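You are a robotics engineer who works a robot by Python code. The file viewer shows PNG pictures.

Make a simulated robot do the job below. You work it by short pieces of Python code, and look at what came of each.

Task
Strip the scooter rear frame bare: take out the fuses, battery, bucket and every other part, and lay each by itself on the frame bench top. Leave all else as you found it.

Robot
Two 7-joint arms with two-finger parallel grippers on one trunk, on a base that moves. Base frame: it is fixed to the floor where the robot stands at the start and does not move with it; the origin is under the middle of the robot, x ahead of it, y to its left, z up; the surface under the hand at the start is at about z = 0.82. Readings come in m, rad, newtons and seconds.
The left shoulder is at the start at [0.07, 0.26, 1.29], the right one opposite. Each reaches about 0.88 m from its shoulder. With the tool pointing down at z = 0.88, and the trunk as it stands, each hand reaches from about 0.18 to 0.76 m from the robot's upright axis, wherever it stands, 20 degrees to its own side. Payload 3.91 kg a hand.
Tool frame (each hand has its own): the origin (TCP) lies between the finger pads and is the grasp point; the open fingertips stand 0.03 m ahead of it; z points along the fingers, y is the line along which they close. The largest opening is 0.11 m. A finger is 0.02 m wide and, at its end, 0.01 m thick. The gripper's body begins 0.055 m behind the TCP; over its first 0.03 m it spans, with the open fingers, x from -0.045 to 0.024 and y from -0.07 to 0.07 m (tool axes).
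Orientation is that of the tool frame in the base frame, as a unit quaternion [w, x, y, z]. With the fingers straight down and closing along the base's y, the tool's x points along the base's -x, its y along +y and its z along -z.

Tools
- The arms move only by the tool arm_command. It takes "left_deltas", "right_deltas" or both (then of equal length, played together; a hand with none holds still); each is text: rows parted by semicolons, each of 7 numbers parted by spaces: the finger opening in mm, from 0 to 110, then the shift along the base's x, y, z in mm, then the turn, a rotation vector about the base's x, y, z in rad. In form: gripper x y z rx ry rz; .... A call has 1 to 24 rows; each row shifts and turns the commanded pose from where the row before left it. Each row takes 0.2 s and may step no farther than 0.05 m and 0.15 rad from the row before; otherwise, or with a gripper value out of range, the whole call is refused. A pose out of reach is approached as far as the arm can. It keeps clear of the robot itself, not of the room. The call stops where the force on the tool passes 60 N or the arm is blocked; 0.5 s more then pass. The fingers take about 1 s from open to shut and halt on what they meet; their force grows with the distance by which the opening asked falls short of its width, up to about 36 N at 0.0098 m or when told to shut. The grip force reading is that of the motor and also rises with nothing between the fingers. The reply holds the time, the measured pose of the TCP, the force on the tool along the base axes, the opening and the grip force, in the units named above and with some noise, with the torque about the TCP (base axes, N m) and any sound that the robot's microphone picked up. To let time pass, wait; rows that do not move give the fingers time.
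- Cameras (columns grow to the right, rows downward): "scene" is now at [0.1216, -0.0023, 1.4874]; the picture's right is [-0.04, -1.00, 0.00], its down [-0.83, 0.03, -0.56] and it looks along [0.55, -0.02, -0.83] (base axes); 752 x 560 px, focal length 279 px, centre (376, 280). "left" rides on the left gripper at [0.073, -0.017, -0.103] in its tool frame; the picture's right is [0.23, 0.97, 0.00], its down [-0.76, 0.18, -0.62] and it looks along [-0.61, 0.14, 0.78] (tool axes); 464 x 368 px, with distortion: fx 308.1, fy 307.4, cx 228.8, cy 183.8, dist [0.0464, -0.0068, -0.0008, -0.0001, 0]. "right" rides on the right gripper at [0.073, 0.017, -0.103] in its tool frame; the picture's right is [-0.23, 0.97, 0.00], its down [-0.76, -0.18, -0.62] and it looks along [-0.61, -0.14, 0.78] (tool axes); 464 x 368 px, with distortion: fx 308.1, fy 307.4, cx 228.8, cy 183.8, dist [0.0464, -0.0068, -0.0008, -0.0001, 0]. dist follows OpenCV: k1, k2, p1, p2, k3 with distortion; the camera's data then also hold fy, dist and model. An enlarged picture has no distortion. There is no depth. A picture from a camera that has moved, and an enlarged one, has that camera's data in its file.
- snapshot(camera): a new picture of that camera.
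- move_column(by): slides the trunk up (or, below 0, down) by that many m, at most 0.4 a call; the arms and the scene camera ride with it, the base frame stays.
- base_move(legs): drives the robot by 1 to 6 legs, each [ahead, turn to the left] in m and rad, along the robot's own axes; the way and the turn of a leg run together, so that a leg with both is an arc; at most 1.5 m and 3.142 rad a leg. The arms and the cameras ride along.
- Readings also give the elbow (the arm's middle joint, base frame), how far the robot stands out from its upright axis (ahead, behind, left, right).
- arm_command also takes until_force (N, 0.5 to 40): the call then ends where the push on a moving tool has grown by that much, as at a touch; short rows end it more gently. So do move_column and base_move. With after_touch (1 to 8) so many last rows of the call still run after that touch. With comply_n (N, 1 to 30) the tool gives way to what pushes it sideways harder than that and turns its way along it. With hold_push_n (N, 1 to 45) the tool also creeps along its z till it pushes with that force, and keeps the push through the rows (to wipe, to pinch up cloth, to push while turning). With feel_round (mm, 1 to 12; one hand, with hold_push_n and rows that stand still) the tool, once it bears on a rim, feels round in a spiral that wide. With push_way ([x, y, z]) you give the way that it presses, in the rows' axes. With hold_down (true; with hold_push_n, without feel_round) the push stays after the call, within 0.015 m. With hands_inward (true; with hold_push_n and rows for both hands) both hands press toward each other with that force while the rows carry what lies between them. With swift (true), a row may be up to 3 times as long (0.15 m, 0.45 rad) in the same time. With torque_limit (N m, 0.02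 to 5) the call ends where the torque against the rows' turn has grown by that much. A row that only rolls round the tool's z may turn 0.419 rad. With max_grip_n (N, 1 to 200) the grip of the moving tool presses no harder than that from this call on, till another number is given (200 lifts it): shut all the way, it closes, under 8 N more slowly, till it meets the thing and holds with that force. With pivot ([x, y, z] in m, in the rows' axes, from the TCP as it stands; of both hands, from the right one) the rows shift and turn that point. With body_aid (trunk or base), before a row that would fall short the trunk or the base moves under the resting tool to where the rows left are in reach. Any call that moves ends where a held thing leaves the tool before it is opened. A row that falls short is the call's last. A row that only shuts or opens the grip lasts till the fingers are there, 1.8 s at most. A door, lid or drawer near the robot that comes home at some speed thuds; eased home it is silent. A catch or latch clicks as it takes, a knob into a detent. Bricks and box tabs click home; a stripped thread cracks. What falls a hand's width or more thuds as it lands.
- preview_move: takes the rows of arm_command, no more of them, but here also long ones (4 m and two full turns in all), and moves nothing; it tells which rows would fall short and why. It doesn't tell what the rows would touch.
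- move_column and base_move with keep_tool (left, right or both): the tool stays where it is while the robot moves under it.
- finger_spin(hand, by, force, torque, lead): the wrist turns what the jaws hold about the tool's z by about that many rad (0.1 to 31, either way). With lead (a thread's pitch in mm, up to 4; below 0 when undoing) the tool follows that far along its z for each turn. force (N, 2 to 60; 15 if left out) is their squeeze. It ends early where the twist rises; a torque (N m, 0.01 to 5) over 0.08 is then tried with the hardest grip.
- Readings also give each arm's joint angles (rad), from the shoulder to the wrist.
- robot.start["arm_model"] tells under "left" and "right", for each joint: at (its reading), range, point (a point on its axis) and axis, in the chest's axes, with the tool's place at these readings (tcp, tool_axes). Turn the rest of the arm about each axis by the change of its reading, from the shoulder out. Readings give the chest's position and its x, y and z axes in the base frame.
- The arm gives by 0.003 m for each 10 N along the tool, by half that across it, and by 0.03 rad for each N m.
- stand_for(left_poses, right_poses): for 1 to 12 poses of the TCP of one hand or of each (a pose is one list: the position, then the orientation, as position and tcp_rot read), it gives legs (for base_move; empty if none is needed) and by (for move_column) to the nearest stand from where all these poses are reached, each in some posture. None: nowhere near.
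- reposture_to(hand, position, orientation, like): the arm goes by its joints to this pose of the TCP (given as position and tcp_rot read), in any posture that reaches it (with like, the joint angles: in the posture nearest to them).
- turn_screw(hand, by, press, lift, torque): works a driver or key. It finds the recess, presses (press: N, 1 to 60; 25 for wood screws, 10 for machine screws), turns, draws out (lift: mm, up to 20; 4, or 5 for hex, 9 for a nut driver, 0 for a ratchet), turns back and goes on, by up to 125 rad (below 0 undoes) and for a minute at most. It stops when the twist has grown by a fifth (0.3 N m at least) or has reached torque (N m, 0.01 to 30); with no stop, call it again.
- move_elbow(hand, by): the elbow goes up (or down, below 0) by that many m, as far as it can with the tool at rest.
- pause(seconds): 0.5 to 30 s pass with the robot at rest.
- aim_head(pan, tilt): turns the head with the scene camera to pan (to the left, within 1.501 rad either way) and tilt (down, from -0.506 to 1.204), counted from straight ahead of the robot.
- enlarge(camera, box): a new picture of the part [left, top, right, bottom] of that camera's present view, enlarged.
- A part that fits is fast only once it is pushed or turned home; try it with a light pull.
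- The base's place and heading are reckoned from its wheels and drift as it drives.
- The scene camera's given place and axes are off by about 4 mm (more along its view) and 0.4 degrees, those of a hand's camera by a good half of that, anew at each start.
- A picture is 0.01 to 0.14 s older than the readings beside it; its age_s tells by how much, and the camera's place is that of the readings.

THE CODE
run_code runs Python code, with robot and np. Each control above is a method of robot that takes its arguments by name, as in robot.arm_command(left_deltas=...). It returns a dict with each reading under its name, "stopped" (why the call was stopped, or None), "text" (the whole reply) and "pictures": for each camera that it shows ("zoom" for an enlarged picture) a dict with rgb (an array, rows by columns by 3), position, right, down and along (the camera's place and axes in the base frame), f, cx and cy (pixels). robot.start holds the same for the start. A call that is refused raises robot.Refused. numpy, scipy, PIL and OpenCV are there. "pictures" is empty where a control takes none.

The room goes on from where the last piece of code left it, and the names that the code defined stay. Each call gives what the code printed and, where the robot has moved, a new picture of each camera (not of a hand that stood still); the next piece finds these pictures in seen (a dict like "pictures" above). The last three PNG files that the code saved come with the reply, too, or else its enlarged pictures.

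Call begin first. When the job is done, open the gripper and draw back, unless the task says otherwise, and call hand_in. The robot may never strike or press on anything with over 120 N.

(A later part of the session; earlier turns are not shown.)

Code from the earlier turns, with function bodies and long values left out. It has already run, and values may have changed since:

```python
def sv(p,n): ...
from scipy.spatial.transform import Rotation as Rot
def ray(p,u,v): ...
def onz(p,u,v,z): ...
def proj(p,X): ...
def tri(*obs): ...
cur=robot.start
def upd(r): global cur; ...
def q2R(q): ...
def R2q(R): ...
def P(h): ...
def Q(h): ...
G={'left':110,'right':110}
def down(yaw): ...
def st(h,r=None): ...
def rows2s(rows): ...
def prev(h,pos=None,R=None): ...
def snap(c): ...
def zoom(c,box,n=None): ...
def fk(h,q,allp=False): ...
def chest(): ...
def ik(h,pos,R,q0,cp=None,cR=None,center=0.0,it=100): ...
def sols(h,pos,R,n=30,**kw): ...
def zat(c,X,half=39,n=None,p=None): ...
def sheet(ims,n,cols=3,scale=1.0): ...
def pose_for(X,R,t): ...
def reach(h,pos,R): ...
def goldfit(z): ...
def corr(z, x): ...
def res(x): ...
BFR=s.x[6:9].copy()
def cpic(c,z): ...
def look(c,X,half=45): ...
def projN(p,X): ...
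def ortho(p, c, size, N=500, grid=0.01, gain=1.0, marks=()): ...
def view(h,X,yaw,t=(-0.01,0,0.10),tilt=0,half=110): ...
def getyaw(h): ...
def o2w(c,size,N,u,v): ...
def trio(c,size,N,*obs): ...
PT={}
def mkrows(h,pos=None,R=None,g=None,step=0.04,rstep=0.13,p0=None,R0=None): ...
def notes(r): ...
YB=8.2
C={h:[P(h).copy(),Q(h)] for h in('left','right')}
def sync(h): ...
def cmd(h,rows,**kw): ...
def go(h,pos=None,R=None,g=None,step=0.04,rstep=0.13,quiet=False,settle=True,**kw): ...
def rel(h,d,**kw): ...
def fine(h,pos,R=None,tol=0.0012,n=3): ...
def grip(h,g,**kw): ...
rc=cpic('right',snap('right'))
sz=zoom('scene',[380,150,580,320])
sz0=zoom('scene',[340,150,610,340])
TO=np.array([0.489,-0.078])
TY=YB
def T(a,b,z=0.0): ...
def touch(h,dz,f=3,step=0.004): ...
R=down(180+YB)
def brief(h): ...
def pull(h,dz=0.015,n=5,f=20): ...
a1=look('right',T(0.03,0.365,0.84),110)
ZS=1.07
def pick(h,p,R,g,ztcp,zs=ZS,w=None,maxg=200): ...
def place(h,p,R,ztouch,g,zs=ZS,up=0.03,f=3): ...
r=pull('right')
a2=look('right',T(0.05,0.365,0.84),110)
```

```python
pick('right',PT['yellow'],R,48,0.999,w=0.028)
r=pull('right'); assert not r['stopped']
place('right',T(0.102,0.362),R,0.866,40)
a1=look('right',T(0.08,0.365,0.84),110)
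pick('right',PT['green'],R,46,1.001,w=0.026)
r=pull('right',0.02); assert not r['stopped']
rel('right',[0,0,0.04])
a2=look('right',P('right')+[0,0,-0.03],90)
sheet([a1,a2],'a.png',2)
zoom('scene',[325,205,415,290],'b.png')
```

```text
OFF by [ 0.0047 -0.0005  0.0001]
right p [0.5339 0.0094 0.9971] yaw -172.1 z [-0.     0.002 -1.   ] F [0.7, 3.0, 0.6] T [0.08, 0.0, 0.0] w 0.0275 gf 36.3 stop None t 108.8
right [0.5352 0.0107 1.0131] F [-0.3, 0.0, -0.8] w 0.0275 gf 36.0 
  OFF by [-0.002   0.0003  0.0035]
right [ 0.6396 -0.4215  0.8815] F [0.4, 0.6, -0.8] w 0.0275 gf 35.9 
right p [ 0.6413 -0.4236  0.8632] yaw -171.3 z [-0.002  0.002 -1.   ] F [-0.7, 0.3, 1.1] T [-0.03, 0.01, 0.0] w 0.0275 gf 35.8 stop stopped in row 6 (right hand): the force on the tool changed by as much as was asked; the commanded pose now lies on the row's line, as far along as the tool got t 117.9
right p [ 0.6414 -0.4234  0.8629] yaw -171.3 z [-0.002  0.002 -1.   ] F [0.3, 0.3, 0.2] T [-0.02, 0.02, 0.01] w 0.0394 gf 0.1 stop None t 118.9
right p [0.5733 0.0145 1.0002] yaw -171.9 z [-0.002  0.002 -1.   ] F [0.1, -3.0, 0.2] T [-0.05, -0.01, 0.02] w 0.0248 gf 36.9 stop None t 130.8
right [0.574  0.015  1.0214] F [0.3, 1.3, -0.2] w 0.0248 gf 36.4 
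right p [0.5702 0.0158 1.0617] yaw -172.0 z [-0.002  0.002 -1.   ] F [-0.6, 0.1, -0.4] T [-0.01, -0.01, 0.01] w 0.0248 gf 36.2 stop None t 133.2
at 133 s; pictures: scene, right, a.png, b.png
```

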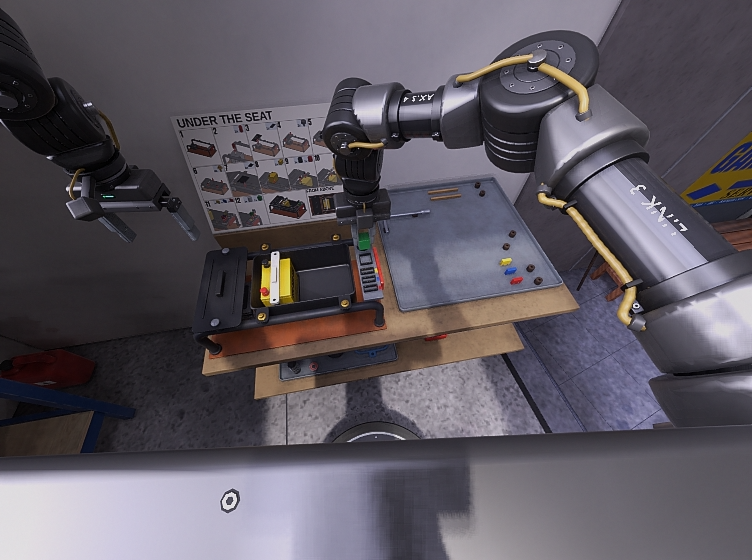

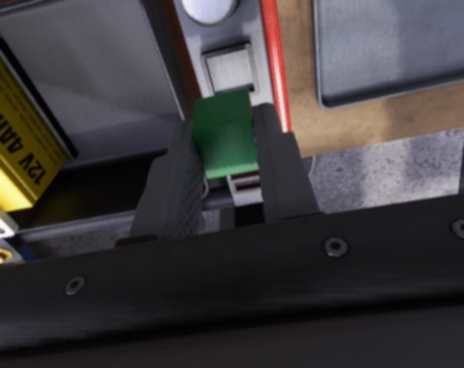

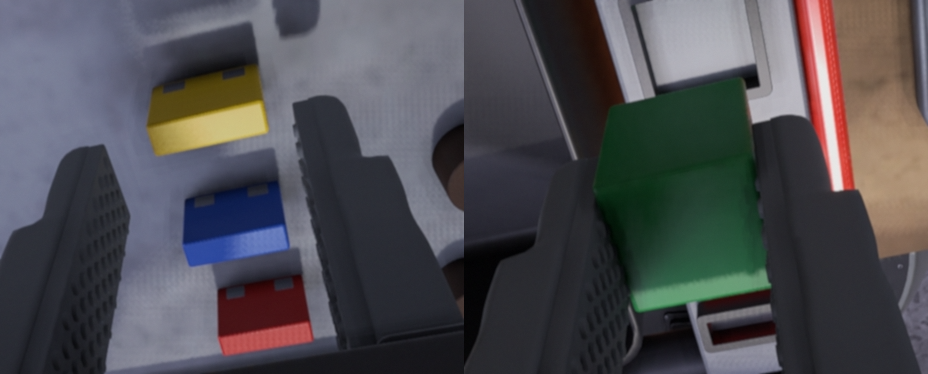

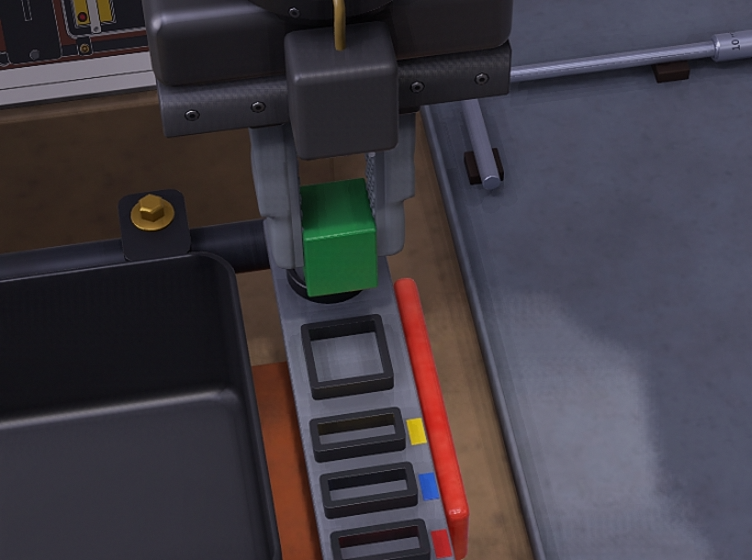

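```python
place('right',T(0.035,0.30),R,0.867,38)
a1=look('right',T(0.035,0.30,0.84),130)
pick('right',PT['can'],R,48,1.001,w=0.027)
r=pull('right',0.02); assert not r['stopped']
place('right',T(0.092,0.30),R,0.867,40)
a2=look('right',T(0.07,0.31,0.84),130)
sheet([a1,a2],'a.png',2)
go('right',C['right'][0]*[1,1,0]+[0,0,1.08])
```

```text
right [ 0.5635 -0.37    0.8815] F [-0.2, -0.9, -1.3] w 0.0248 gf 36.2 
right p [ 0.5665 -0.371   0.8671] yaw -171.9 z [-0.002 -0.002 -1.   ] F [0.7, 0.3, 0.6] T [-0.02, 0.0, 0.0] w 0.0248 gf 35.9 stop stopped in row 6 (right hand): the force on the tool changed by as much as was asked; the commanded pose now lies on the row's line, as far along as the tool got t 140.6
right p [ 0.5666 -0.3709  0.8669] yaw -171.9 z [-0.002 -0.002 -1.   ] F [0.2, -0.1, -0.4] T [-0.01, -0.01, 0.0] w 0.0377 gf 0.0 stop None t 141.6
right p [0.6226 0.022  1.    ] yaw -171.5 z [ 0.002 -0.002 -1.   ] F [1.0, -0.3, 0.0] T [-0.03, 0.01, 0.03] w 0.0266 gf 36.2 stop None t 152.4
right [0.623  0.0204 1.0201] F [0.1, -0.4, -0.3] w 0.0266 gf 35.8 
right [ 0.6251 -0.3618  0.882 ] F [-0.8, -0.4, -1.2] w 0.0266 gf 36.1 
right p [ 0.6254 -0.3624  0.8672] yaw -171.9 z [-0.002  0.002 -1.   ] F [-0.5, 0.2, 1.0] T [-0.02, -0.02, -0.01] w 0.0266 gf 36.0 stop stopped in row 6 (right hand): the force on the tool changed by as much as was asked; the commanded pose now lies on the row's line, as far along as the tool got t 161.1
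right p [ 0.6255 -0.3623  0.867 ] yaw -171.9 z [ 0.  0. -1.] F [-0.2, -0.1, 0.7] T [0.01, 0.0, 0.01] w 0.0404 gf 0.0 stop None t 162.3
right p [ 0.6251 -0.3666  1.0782] yaw -171.9 z [ 0.  0. -1.] F [0.3, 1.1, 0.4] T [-0.01, 0.01, 0.01] w 0.0404 gf 0.1 stop None t 165.3
  OFF by [-0.0001 -0.004  -0.0018]
at 165 s; pictures: scene, right, a.png
```

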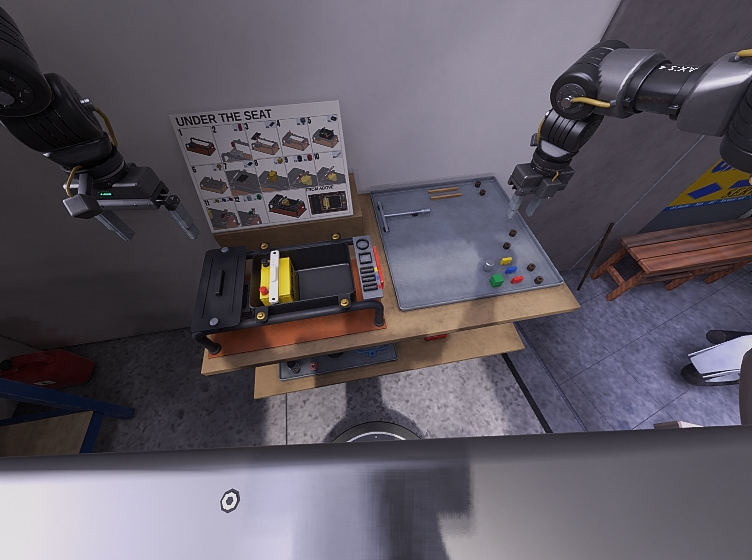

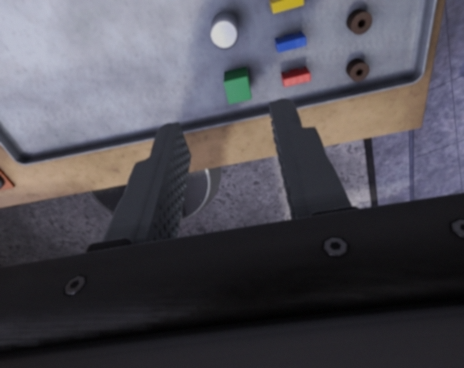

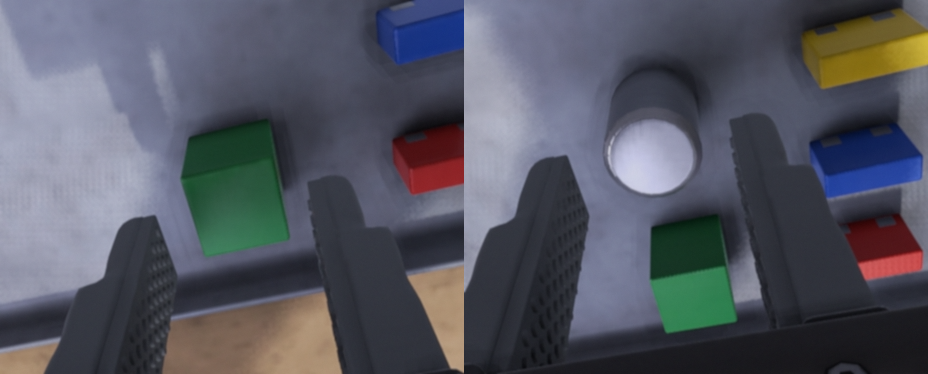

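```python
upd(robot.aim_head(pan=0.9,tilt=0.7)); sv(snap('scene'),'a.png')
upd(robot.aim_head(pan=-0.035,tilt=0.983))
q0=np.array(cur['right_joint angles'])
tg={'pinF':[0.41,0.345,1.0],'pinB':[0.61,0.375,1.0],'pinBhi':[0.61,0.375,1.1],'batt':[0.51,0.23,0.95],'batthi':[0.51,0.23,1.12],'boltFR':[0.443,0.064,1.0],'boltFRhi':[0.443,0.064,1.15],'boltBL':[0.61,0.28,1.15],
 't1':T(0.27,0.19,0.92),'t2':T(0.19,0.3,0.865),'t3':T(0.03,0.1,0.865),'t4':T(0.27,0.09,0.86),'t5':T(0.26,0.36,0.93)}
print(list(tg))
for fw in (0,0.08):
  for ang in (20,30,40):
    for hz in (1.30,1.36):
      cR=Rot.from_euler('z',ang,degrees=True).as_matrix(); out=[]
      for n,pp in tg.items():
        q,e,m,el=ik('right',pp,down(188),[1.5,0.2,-1.9,1.2,-1.1,0.1,-0.5],cp=np.array([fw,0,hz]),cR=cR,center=0.3,it=60)
        out.append('%5.2f'%m.min() if e<1e-3 else '  --  '[:5])
      print(fw,ang,hz,' '.join(out))
```

```text
['pinF', 'pinB', 'pinBhi', 'batt', 'batthi', 'boltFR', 'boltFRhi', 'boltBL', 't1', 't2', 't3', 't4', 't5']
0 20 1.3   --    --    --   0.17  0.18  0.32  0.34   --   0.10  0.30  0.30   --    -- 
0 20 1.36   --    --    --   0.14  0.19  0.31  0.34   --    --   0.39  0.35   --    -- 
0 30 1.3  0.07   --    --   0.28  0.29  0.30  0.28  0.06  0.24  0.34  0.30  0.29  0.00
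0 30 1.36  0.05   --    --   0.28  0.29  0.29  0.28  0.17  0.34  0.43  0.39  0.35   -- 
0 40 1.3  0.29   --    --   0.29  0.28  0.16  0.10  0.20  0.24  0.43  0.37  0.32  0.34
0 40 1.36  0.27   --    --   0.30  0.29  0.26  0.09  0.22  0.34  0.55  0.51  0.40  0.27
0.08 20 1.3   --    --    --   0.17  0.19  0.32  0.26   --   0.25  0.32  0.28  0.29  0.23
0.08 20 1.36   --    --    --   0.16  0.19  0.31  0.25   --   0.30  0.40  0.33  0.33  0.31
0.08 30 1.3  0.01   --    --   0.30  0.33  0.15  0.09  0.27  0.25  0.37  0.28  0.31  0.23
0.08 30 1.36   --    --    --   0.29  0.33  0.25  0.08  0.26  0.32  0.49  0.38  0.37  0.34
0.08 40 1.3  0.23  0.24  0.24  0.31  0.32   --    --   0.26  0.24  0.60  0.19  0.33  0.28
0.08 40 1.36  0.22  0.19  0.24  0.30  0.32  0.09   --   0.27  0.37  0.72  0.37  0.42  0.45
at 169 s; pictures: scene, a.png
```

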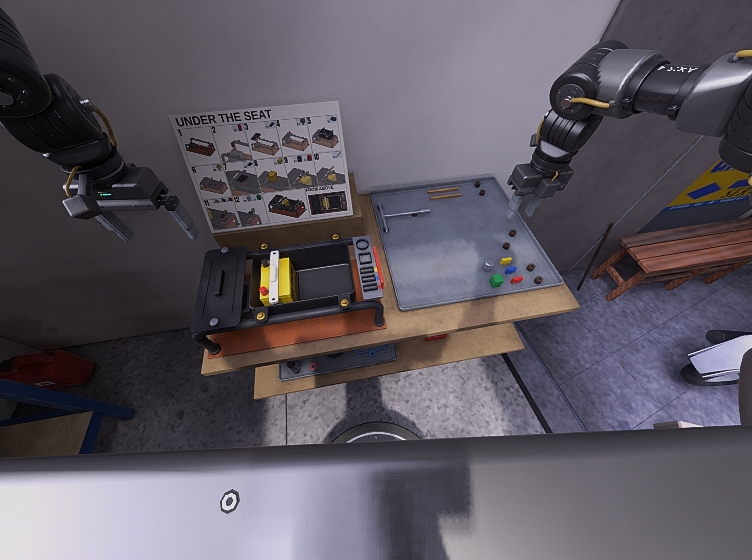

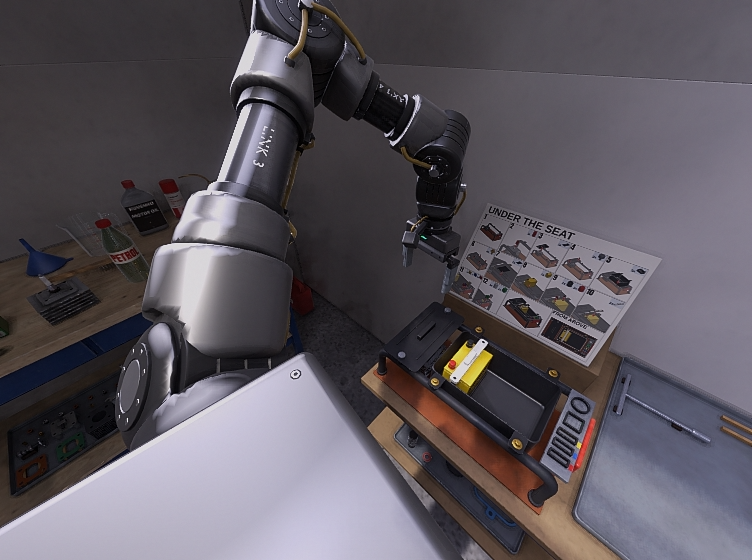

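```python
go('right',[0.45,-0.36,1.12])
r=upd(robot.base_move(legs=[[0,0.56],[0.07,0]])); print(notes(r),r['robot x, y, heading'])
r=upd(robot.move_column(by=0.02))
upd(robot.aim_head(pan=-0.55,tilt=1.0))
sync('right'); sync('left'); st('right'); print(cur['right_joint angles'],cur['chest position'])
```

```text
right p [ 0.4454 -0.3593  1.1189] yaw -171.9 z [ 0.  0. -1.] F [-0.5, -0.8, 1.2] T [0.03, 0.03, 0.02] w 0.0404 gf 0.1 stop None t 170.4
  OFF by [-0.0046  0.0007 -0.0011]
[] [0.0593, 0.0394, 0.559]
right p [ 0.6299 -0.0301  1.1388] yaw -140.0 z [-0.004  0.005 -1.   ] F [-0.5, 0.0, 0.2] T [-0.04, -0.01, -0.01] w 0.0404 gf 0.0 stop None t 176.0
[2.059, 0.899, -2.115, 2.101, -1.288, 0.182, -0.565] [0.0603, 0.0365, 1.3569]
at 176 s; pictures: scene, right, left
```

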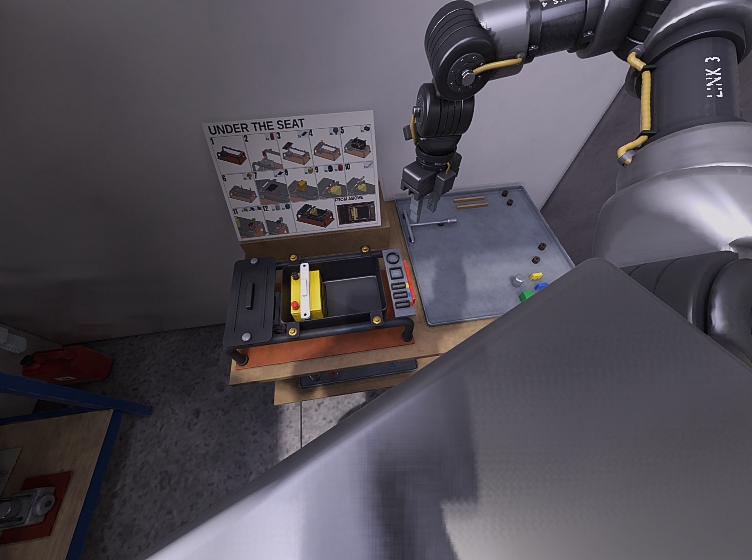

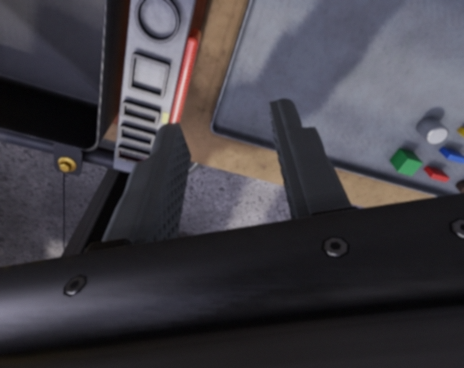

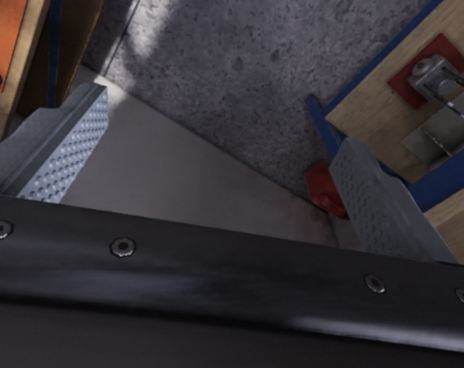

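```python
p0=P('right'); rel('right',[-0.02,0,0],g=110); print(P('right')-p0)
assert abs((P('right')-p0)[1])<0.005
BT=np.array([0.515,0.235,0.97])
go('right',[0.53,0.15,1.11],down(188))
v1=view('right',BT,128,t=(-0.02,0,0.13),half=140)
v2=view('right',BT,208,t=(-0.04,0,0.13),half=140)
v3=view('right',BT,288,t=(-0.02,0,0.13),half=140)
print(cur['right_joint angles'])
sheet([v for v in (v1,v2,v3) if v],'a.png',2,1.3)
sheet([ortho(v,BT,0.16,N=600) for v in (v1,v3) if v],'b.png',2)
```

```text
right p [ 0.6095 -0.0294  1.1383] yaw -140.0 z [-0.001  0.004 -1.   ] F [-0.3, -0.7, -0.4] T [0.0, -0.01, -0.01] w 0.1098 gf 0.0 stop None t 176.8
[-0.0204  0.0007 -0.0005]
right p [0.5307 0.1519 1.1124] yaw -171.9 z [ 0.002  0.002 -1.   ] F [-0.5, -0.3, -1.0] T [-0.01, 0.0, 0.0] w 0.1098 gf 0.0 stop None t 178.7
[2.0, 0.016, -2.229, 1.765, -0.866, 0.307, -1.185]
at 188 s; pictures: scene, right, a.png, b.png
```

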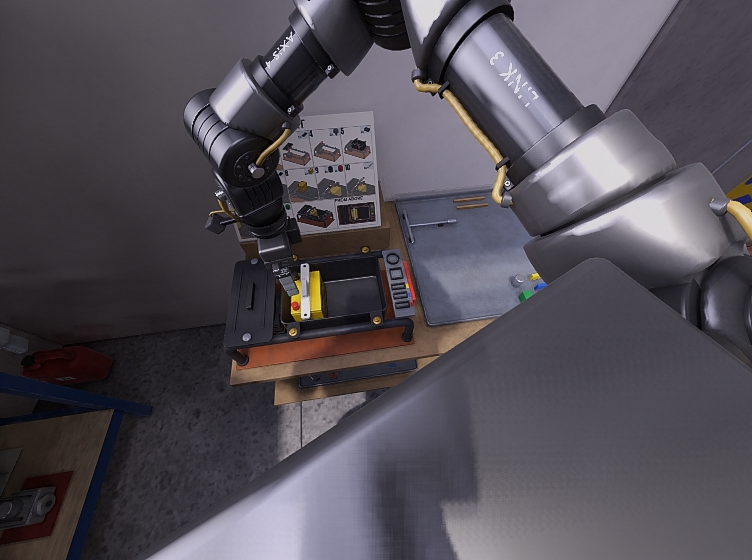

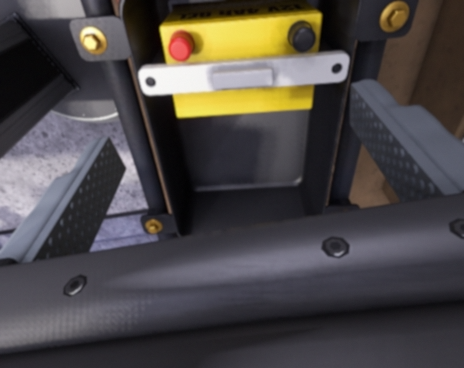

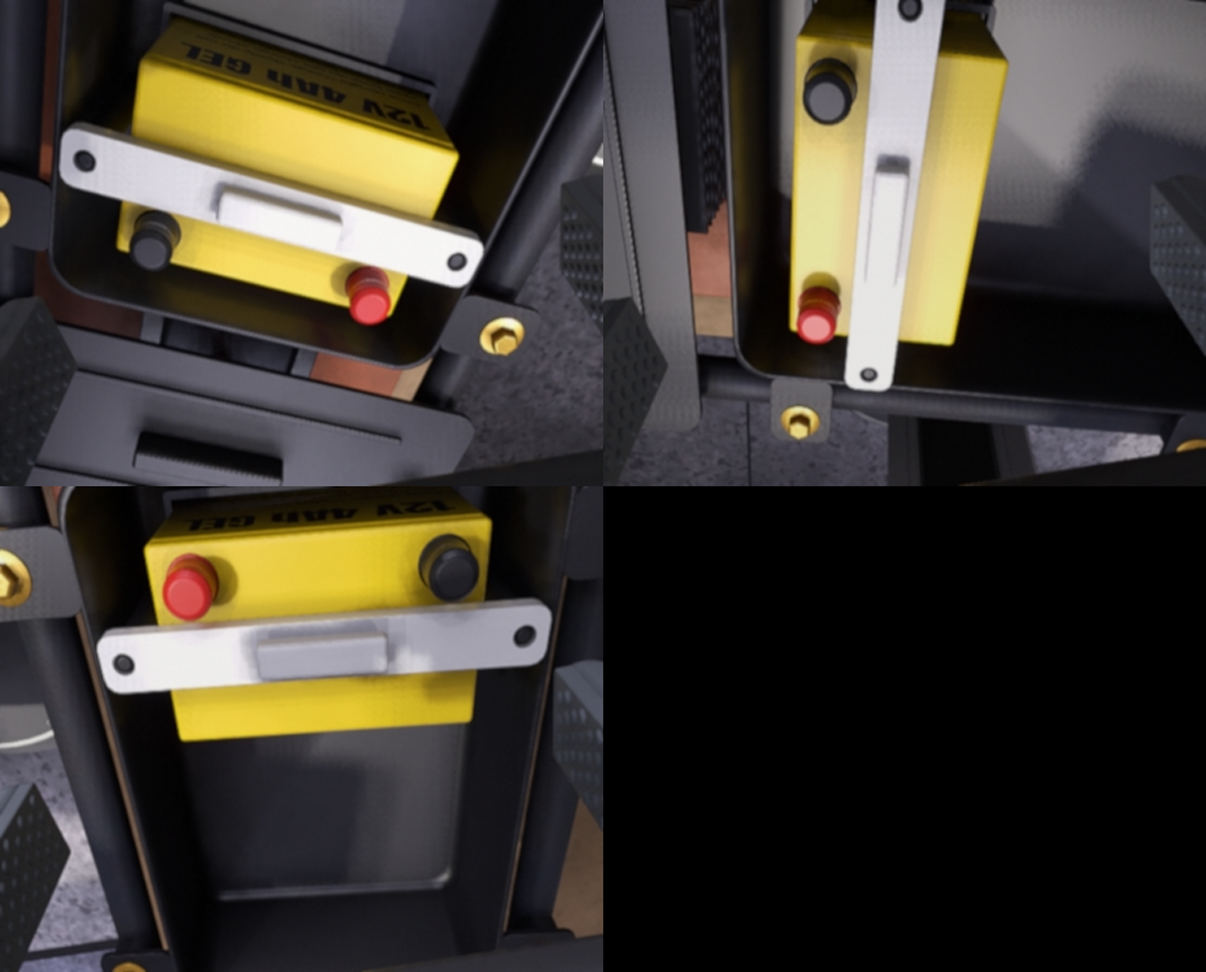

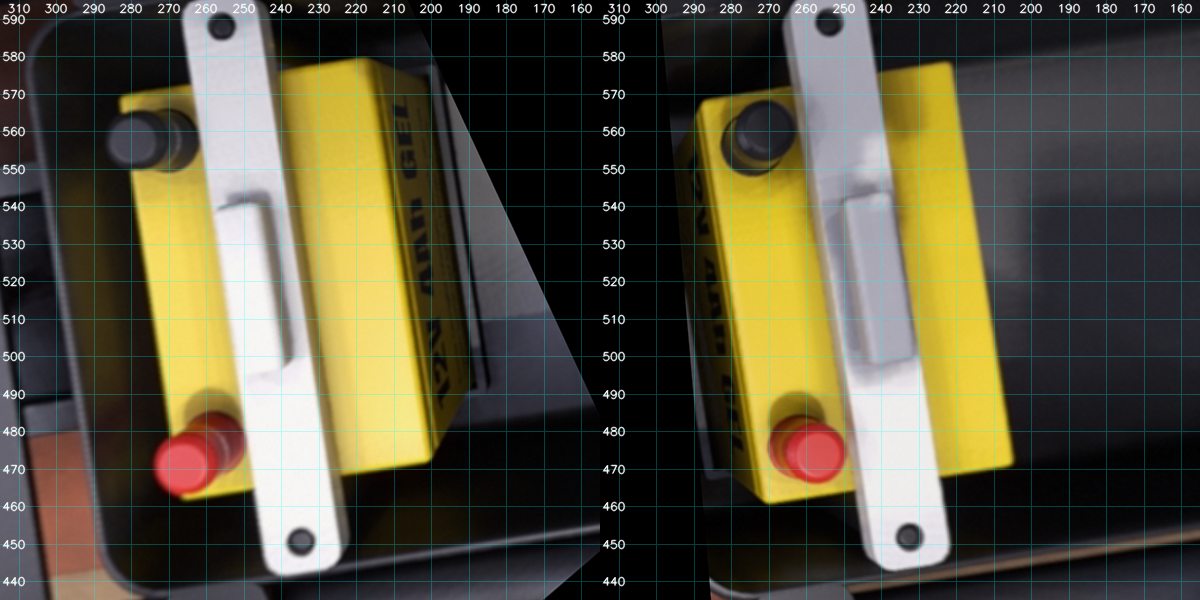

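```python
for n,a,b in [('holeB',(221,26),(229,23)),('holeF',(301,541),(309,537)),('rib',(248,289),(279,278)),('capK',(134,140),(166,127)),('capR',(181,466),(216,454)),
  ('bat_BL',(119,97),(98,101)),('bat_BR',(366,57),(351,61)),('bat_FR',(432,462),(414,465)),('bat_FL',(182,500),(166,504))]:
    PT[n],e=trio(BT,0.16,600,(v1,*a),(v3,*b)); print(n,PT[n],np.array(e))
d=PT['holeB']-PT['holeF']; print(np.degrees(np.arctan2(d[1],d[0])),np.linalg.norm(d))
f3=cpic('right',snap('right'))
print('FL',tri((v1,502/1.3,337/1.3),(v2,(800-603)/1.3,421/1.3),(f3,92.5,40)))
print('FR',onz(f3,154,225,0.9658),BFR,'BL',onz(f3,394,15,0.9658))
```

```text
holeB [0.5877 0.2548 0.9729] [0. 0.]
holeF [0.4523 0.2337 0.973 ] [0.2 0.2]
rib [0.5199 0.2445 0.9809] [0.1 0.1]
capK [0.5579 0.2733 0.9814] [0.3 0.3]
capR [0.4754 0.2609 0.9822] [0.1 0.1]
bat_BL [0.5699 0.2876 0.9624] [0.4 0.4]
bat_BR [0.5805 0.2189 0.9644] [0.1 0.1]
bat_FR [0.4698 0.2011 0.9635] [0.4 0.4]
bat_FL [0.4594 0.2693 0.9641] [0.2 0.2]
8.848759706858429 0.1370774786676641
FL (array([0.4132, 0.2571, 0.9667]), [np.float64(0.8), np.float64(0.5), np.float64(0.3)])
FR [0.4435 0.0715 0.9658] [0.4427 0.0638 0.9658] BL [0.618  0.2896 0.9658]
at 188 s; pictures: none, as the robot has not moved
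```

```python
YB=8.85; TY=YB
FRn=np.array([0.4427,0.070]); c_,s_=np.cos(np.radians(0.65)),np.sin(np.radians(0.65))
TO=FRn+np.array([[c_,-s_],[s_,c_]])@(np.array([0.489,-0.078])-BFR[:2]); print(TO)
R=down(180+YB); p=PT['rib']
go('right',[p[0],p[1],1.07],R,g=19,quiet=True)
go('right',[p[0],p[1],1.02],R,quiet=True); fine('right',[p[0],p[1],1.02],R,tol=0.001); st('right')
a1=look('right',p,90)
r=touch('right',0.021,f=3,step=0.002)
a2=look('right',p,90)
sheet([a1,a2],'a.png',2)
```

```text
[ 0.4906 -0.0712]
right p [0.5182 0.2442 1.019 ] yaw -171.2 z [ 0.002  0.    -1.   ] F [-0.1, 0.6, 1.1] T [0.02, -0.04, -0.01] w 0.0193 gf 0.0 stop None t 194.8
right p [0.5186 0.2467 1.    ] yaw -171.2 z [ 0.002  0.    -1.   ] F [0.1, 0.6, -0.3] T [-0.02, 0.01, 0.0] w 0.0193 gf 0.0 stop stopped in row 11 (right hand): the force on the tool changed by as much as was asked; the commanded pose now lies on the row's line, as far along as the tool got t 197.7
at 198 s; pictures: scene, right, a.png
```

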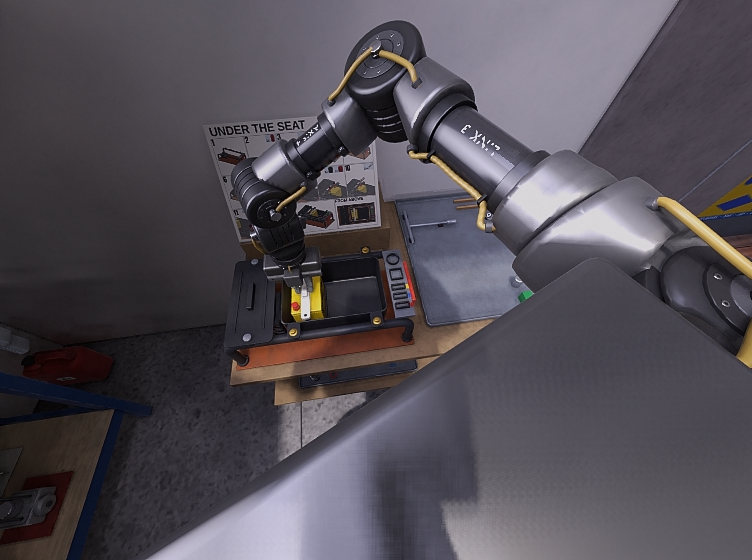

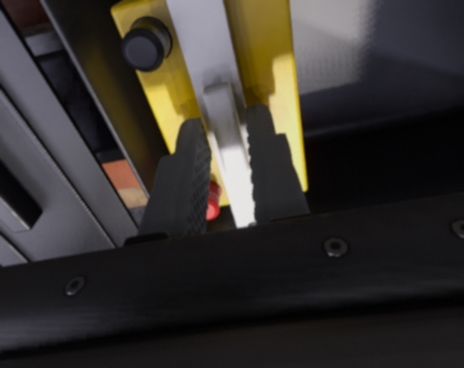

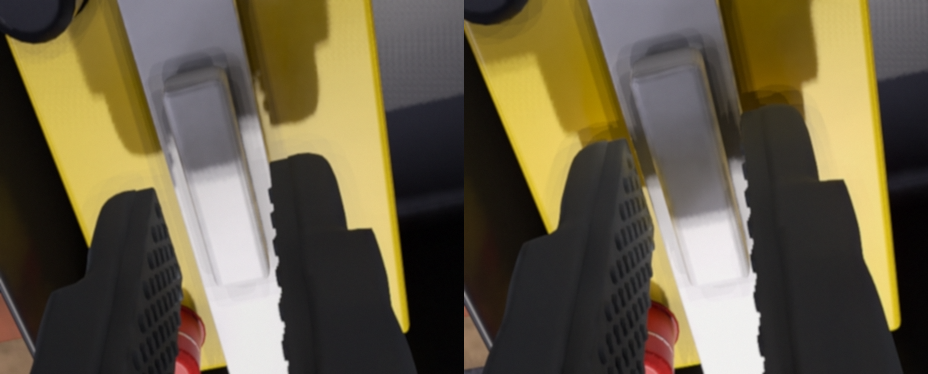

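```python
go('right',[p[0],p[1]+0.0005,1.001],R)
grip('right',0)
r=pull('right',0.02,n=8,f=15)
sv(look('right',p,150),'a.png')
zoom('scene',[255,235,365,345],'b.png')
```

```text
right p [0.5201 0.2427 1.0019] yaw -171.2 z [ 0.002  0.    -1.   ] F [0.1, -0.6, -0.2] T [0.0, 0.01, -0.01] w 0.0193 gf 0.2 stop None t 198.4
right p [0.5199 0.2452 1.0017] yaw -171.2 z [ 0.002  0.002 -1.   ] F [-0.3, 1.9, 0.8] T [0.09, 0.04, -0.01] w 0.0108 gf 36.2 stop None t 199.5
right [0.5207 0.2425 1.0212] F [0.4, 1.3, 0.4] w 0.0108 gf 35.6
at 202 s; pictures: scene, right, a.png, b.png
```

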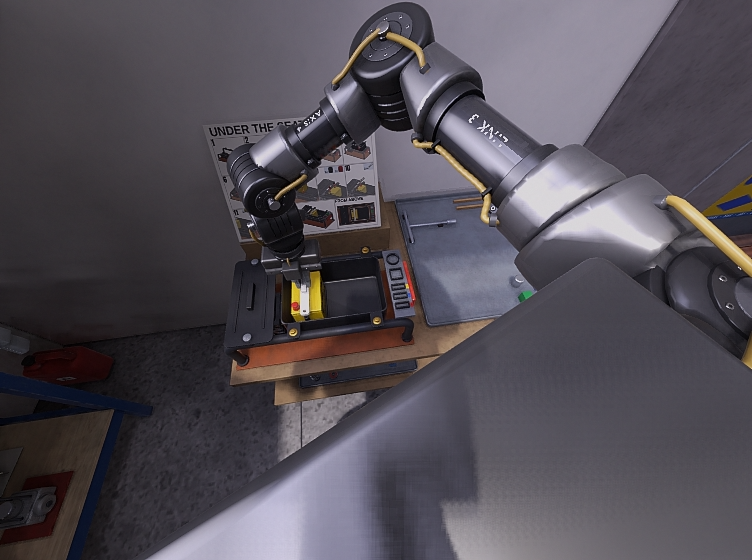

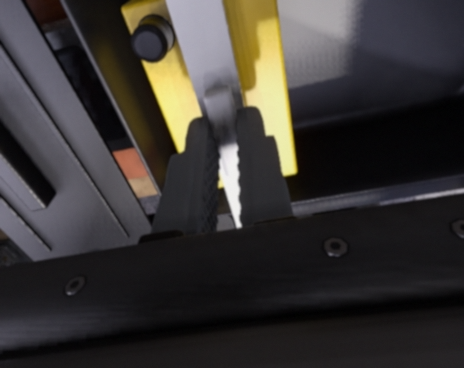

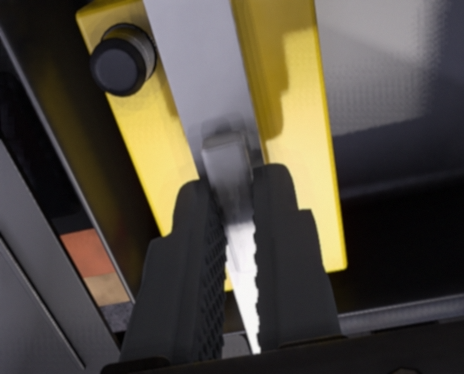

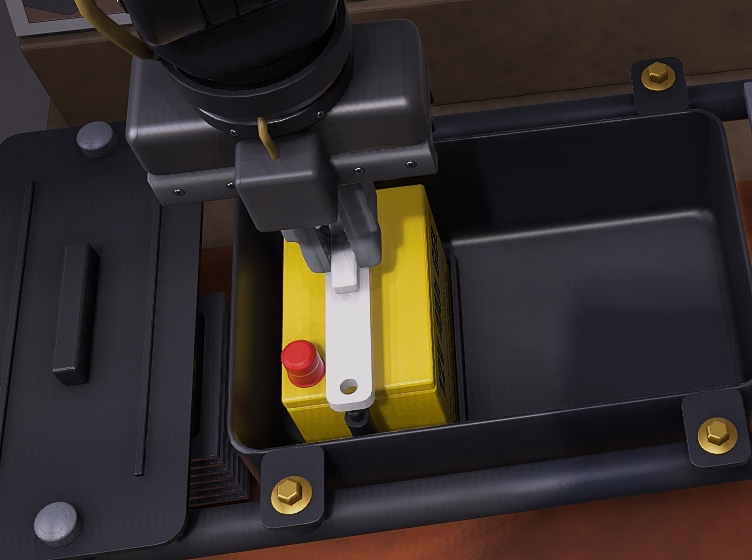

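```python
rel('right',[0,0,0.05],quiet=True)
print(prev('right',T(0.10,0.245,1.07),R))
go('right',T(0.10,0.245,1.07),R)
go('right',T(0.10,0.245,0.95),R)
rc=cpic('right',snap('right'))
sheet([ortho(rc,T(0.05,0.27,0.83),0.3,N=600,grid=0.02,marks=[T(0,0.25),T(0.035,0.30),T(0.092,0.3),T(0.03,0.365)])],'a.png',1)
```

```text
right hand would fall short: row 6 (row 6: joint 5 at its end (1 is at the shoulder); short by 0.041 m and 0.0 rad; another posture of the arm reaches the last pose; with body_aid the robot looks for a place from which the rows are in reach)
right p [ 0.618  -0.2541  1.0709] yaw -171.2 z [ 0.002  0.    -1.   ] F [-0.6, 1.1, -0.1] T [-0.01, 0.01, -0.01] w 0.0108 gf 35.9 stop None t 206.0
  OFF by [-0.0091  0.0438  0.0009]
   ['right hand out of reach, approached as far as the arm can: row 13 (row 13: joint 3, 5 at its end (1 is at the shoulder); short by 0.006 m and 0.0 rad)']
right p [ 0.6285 -0.2979  0.9514] yaw -171.2 z [ 0.002  0.    -1.   ] F [1.3, 0.0, -0.3] T [0.02, 0.02, -0.01] w 0.0108 gf 36.4 stop None t 207.5
at 208 s; pictures: scene, right, a.png
```

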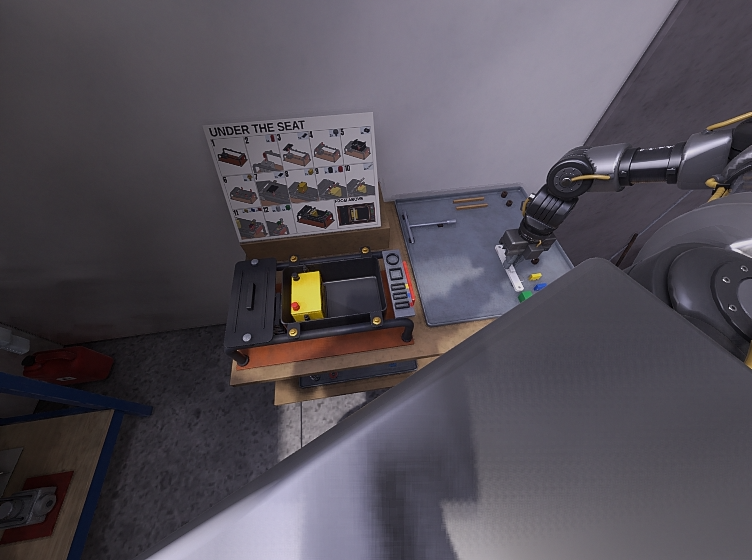

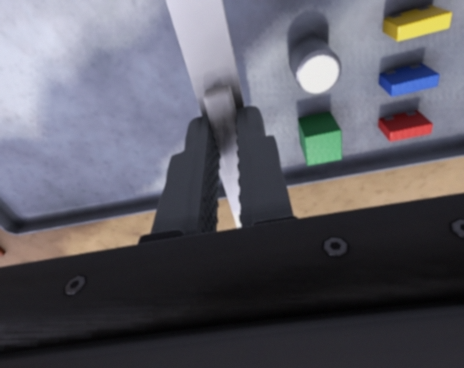

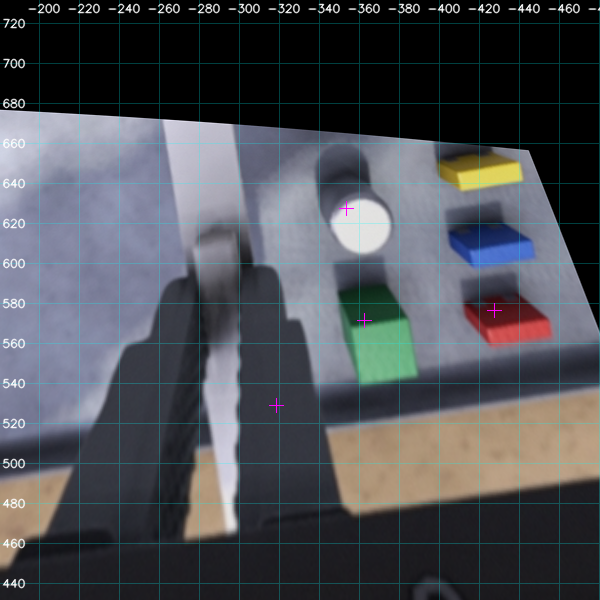

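```python
def place(h,p,R,ztouch,g,zs=ZS,up=0.03,f=3,zmid=0.97):
    c=C[h][0]
    if c[1]>-0.08:
        if c[2]<zs-0.005: go(h,[c[0],c[1],zs],quiet=True)
        go(h,T(0.12,0.09,zs),R,quiet=True,settle=False)
    go(h,[p[0],p[1],max(zmid,ztouch+0.05)],R,quiet=True)
    assert np.linalg.norm((P(h)-p)[:2])<0.008
    go(h,[p[0],p[1],ztouch+0.012],R,quiet=True); brief(h)
    r=touch(h,0.024,f=f,step=0.003)
    if not r['stopped']: raise RuntimeError('no touch')
    grip(h,g); rel(h,[0,0,up],step=0.01,quiet=True)
def back(h,R,zs=ZS,zmid=0.97):
    c=C[h][0]
    if c[1]<-0.08:
        if c[2]<zmid: go(h,[c[0],c[1],zmid],quiet=True,settle=False)
        go(h,T(0.12,0.09,zs),R,quiet=True,settle=False)
place('right',T(0.10,0.245),R,0.862,24)
a1=look('right',T(0.08,0.26,0.83),200)
back('right',R)
pick('right',PT['capK'],R,32,0.9655+0.029,w=0.017)
r=pull('right',0.02,n=8,f=15)
a2=look('right',P('right')+[0,0,-0.03],90)
sheet([a1,a2],'a.png',2)
```

```text
right [ 0.6262 -0.2966  0.8771] F [0.3, 0.2, -1.1] w 0.0108 gf 35.6 
right p [ 0.6293 -0.2974  0.8634] yaw -171.2 z [ 0.002  0.002 -1.   ] F [1.4, 0.1, 0.7] T [-0.01, 0.09, 0.0] w 0.0108 gf 36.3 stop stopped in row 6 (right hand): the force on the tool changed by as much as was asked; the commanded pose now lies on the row's line, as far along as the tool got t 211.3
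right p [ 0.6285 -0.298   0.8628] yaw -171.2 z [ 0.002  0.    -1.   ] F [-0.1, -0.4, 0.1] T [-0.03, 0.0, 0.02] w 0.0237 gf 0.1 stop None t 212.4
right p [0.556  0.2746 0.9943] yaw -171.4 z [-0.002 -0.002 -1.   ] F [-0.3, 0.4, 1.6] T [-0.01, -0.05, -0.03] w 0.0151 gf 35.5 stop None t 224.8
right [0.5577 0.2741 1.0144] F [-1.1, 0.1, 0.4] w 0.0151 gf 36.1
at 227 s; pictures: scene, right, a.png
```

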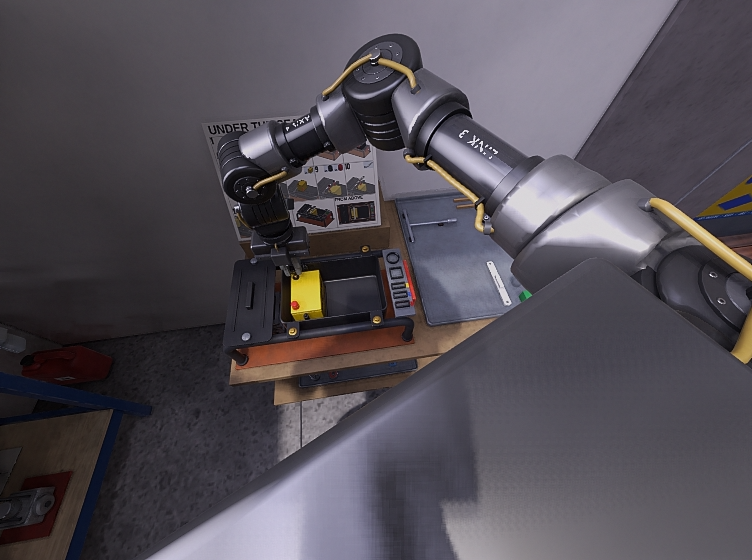

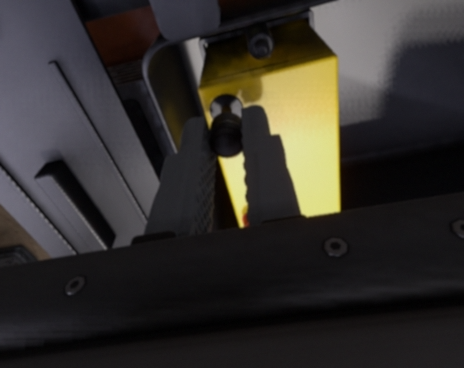

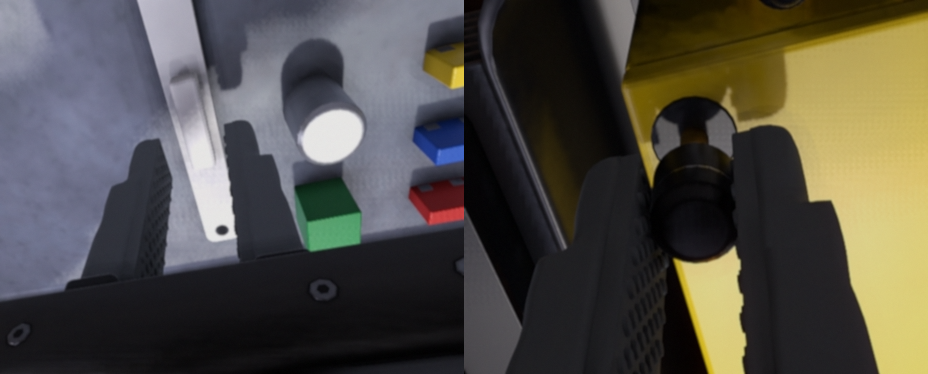

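```python
place('right',T(0.145,0.30),R,0.858,28)
a1=look('right',T(0.13,0.30,0.83),170)
back('right',R)
pick('right',PT['capR'],R,32,0.9945,w=0.016)
r=pull('right',0.02,n=8,f=15); assert not r['stopped']
place('right',T(0.15,0.348),R,0.858,28)
a2=look('right',T(0.13,0.33,0.83),170)
sheet([a1,a2],'a.png',2)
back('right',R)
```

```text
OFF by [ 0.0034 -0.0029 -0.0007]
right [ 0.6783 -0.3425  0.8714] F [0.2, 0.0, -0.3] w 0.0151 gf 36.0 
right p [ 0.6794 -0.3454  0.855 ] yaw -170.7 z [ 0.    -0.002 -1.   ] F [0.8, -0.5, 0.0] T [-0.03, -0.01, -0.01] w 0.0151 gf 36.2 stop stopped in row 7 (right hand): the force on the tool changed by as much as was asked; the commanded pose now lies on the row's line, as far along as the tool got t 235.5
right p [ 0.6805 -0.3461  0.8557] yaw -170.7 z [ 0.    -0.002 -1.   ] F [-0.1, -0.1, -0.2] T [0.0, -0.01, 0.0] w 0.0281 gf 0.2 stop None t 236.7
right p [0.4737 0.2598 0.9954] yaw -171.3 z [ 0.004 -0.002 -1.   ] F [-1.0, 2.2, 0.9] T [0.02, -0.01, -0.01] w 0.0151 gf 36.0 stop None t 252.3
right [0.4748 0.26   1.0155] F [-1.3, -0.2, -0.6] w 0.0151 gf 36.1 
right [ 0.6939 -0.3926  0.8716] F [0.3, -0.5, -0.5] w 0.0151 gf 36.2 
right p [ 0.6935 -0.3947  0.8556] yaw -170.8 z [ 0.002 -0.006 -1.   ] F [0.7, -0.1, -0.3] T [0.0, -0.01, 0.0] w 0.0151 gf 36.3 stop stopped in row 7 (right hand): the force on the tool changed by as much as was asked; the commanded pose now lies on the row's line, as far along as the tool got t 263.4
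right p [ 0.6935 -0.3947  0.8553] yaw -170.8 z [ 0.002 -0.006 -1.   ] F [-0.5, 0.6, 0.4] T [0.04, -0.01, -0.01] w 0.0279 gf 0.0 stop None t 264.6
at 270 s; pictures: scene, right, a.png
```

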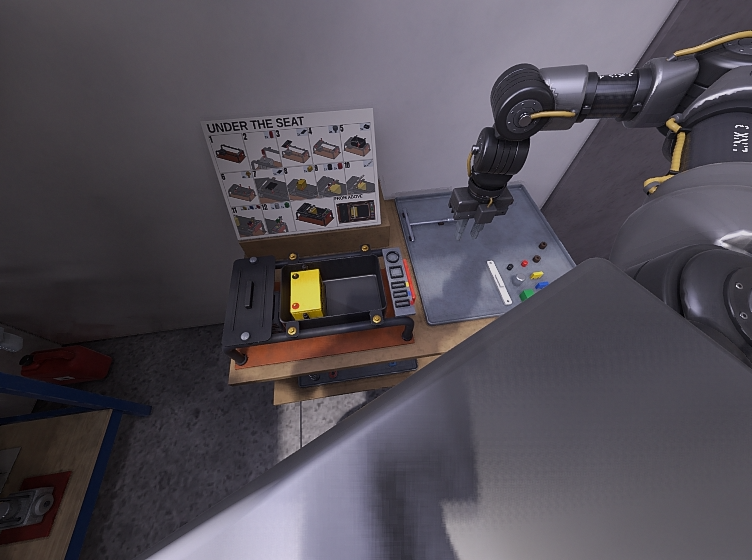

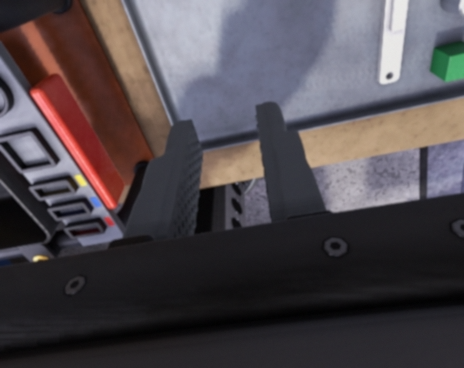

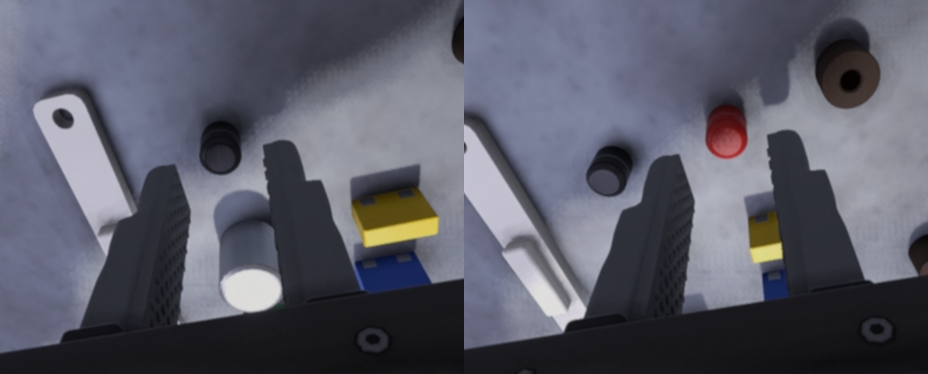

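```python
BC=(PT['bat_BL']+PT['bat_BR']+PT['bat_FR']+PT['bat_FL'])/4; print(BC)
U=np.array([np.cos(np.radians(YB)),np.sin(np.radians(YB)),0]); V=np.array([-U[1],U[0],0])
p=BC-0.001*V
go('right',[p[0],p[1],1.07],R,g=80,quiet=True)
go('right',[p[0],p[1],1.005],R,quiet=True); fine('right',[p[0],p[1],1.005],R); st('right')
a1=look('right',BC,170)
r=go('right',[p[0],p[1],0.968],R,step=0.004,until_force=4)
a2=look('right',BC,170)
sheet([a1,a2],'a.png',2)
zoom('scene',[255,235,365,345],'b.png')
```

```text
[0.5199 0.2443 0.9636]
  OFF by [-0.0029 -0.0008  0.0037]
  OFF by [-0.0043  0.0022  0.0019]
right p [0.5208 0.2434 1.0053] yaw -171.4 z [-0.002  0.002 -1.   ] F [-0.6, 0.0, -0.3] T [0.02, -0.03, -0.03] w 0.0797 gf 0.2 stop None t 275.9
right p [0.5199 0.243  0.9657] yaw -171.4 z [-0.002  0.002 -1.   ] F [0.2, -0.7, 0.7] T [0.03, -0.01, -0.01] w 0.0797 gf 0.1 stop None t 278.5
at 278 s; pictures: scene, right, a.png, b.png
```

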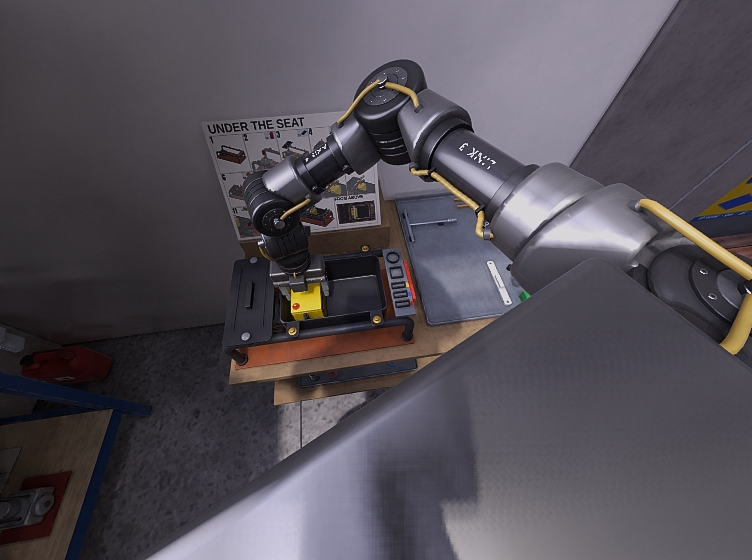

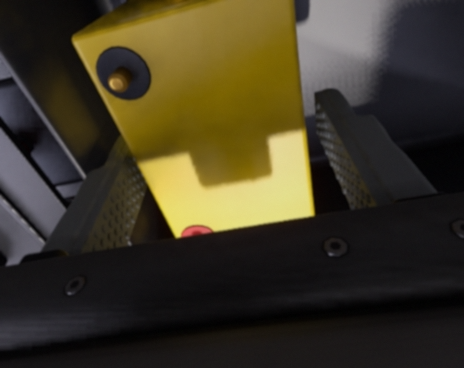

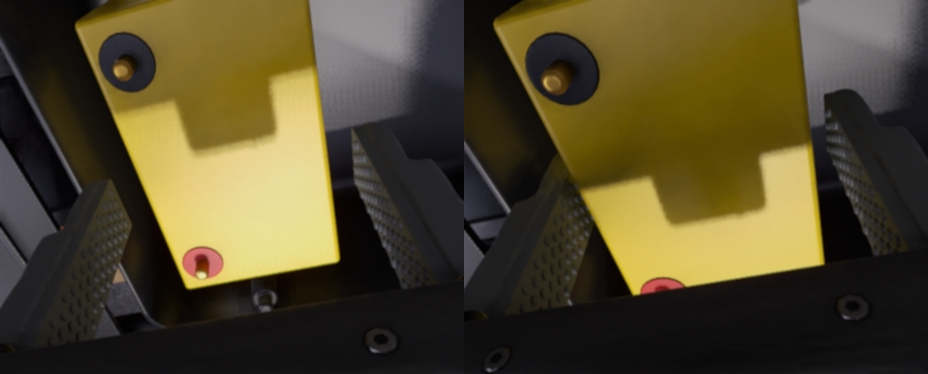

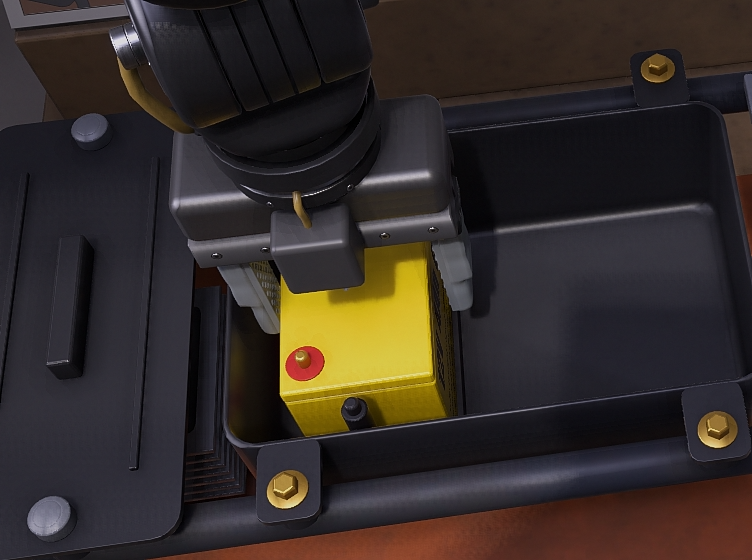

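```python
go('right',[BC[0],BC[1],0.963],R,step=0.003,until_force=4)
grip('right',0)
zb0=P('right')[2]
r=pull('right',0.02,n=8,f=30)
upd(robot.pause(seconds=0.5)); st('right')
a1=look('right',BC,170); sv(a1,'a.png')
```

```text
right p [0.5221 0.2439 0.96  ] yaw -171.4 z [-0.002  0.002 -1.   ] F [0.3, 0.0, -0.1] T [-0.02, -0.01, 0.04] w 0.0797 gf 0.1 stop None t 279.4
right p [0.5221 0.2443 0.9598] yaw -170.9 z [-0.002 -0.    -1.   ] F [-0.5, -0.7, -0.3] T [-0.04, -0.03, -0.03] w 0.0702 gf 35.7 stop None t 281.0
right [0.5211 0.2449 0.9809] F [-0.3, -0.1, -15.0] w 0.0702 gf 36.4 
right p [0.5213 0.2449 0.981 ] yaw -170.9 z [-0.002 -0.    -1.   ] F [-0.5, 0.4, -13.9] T [0.02, 0.0, 0.0] w 0.0702 gf 36.2 stop None t 284.3
at 284 s; pictures: scene, right, a.png
```

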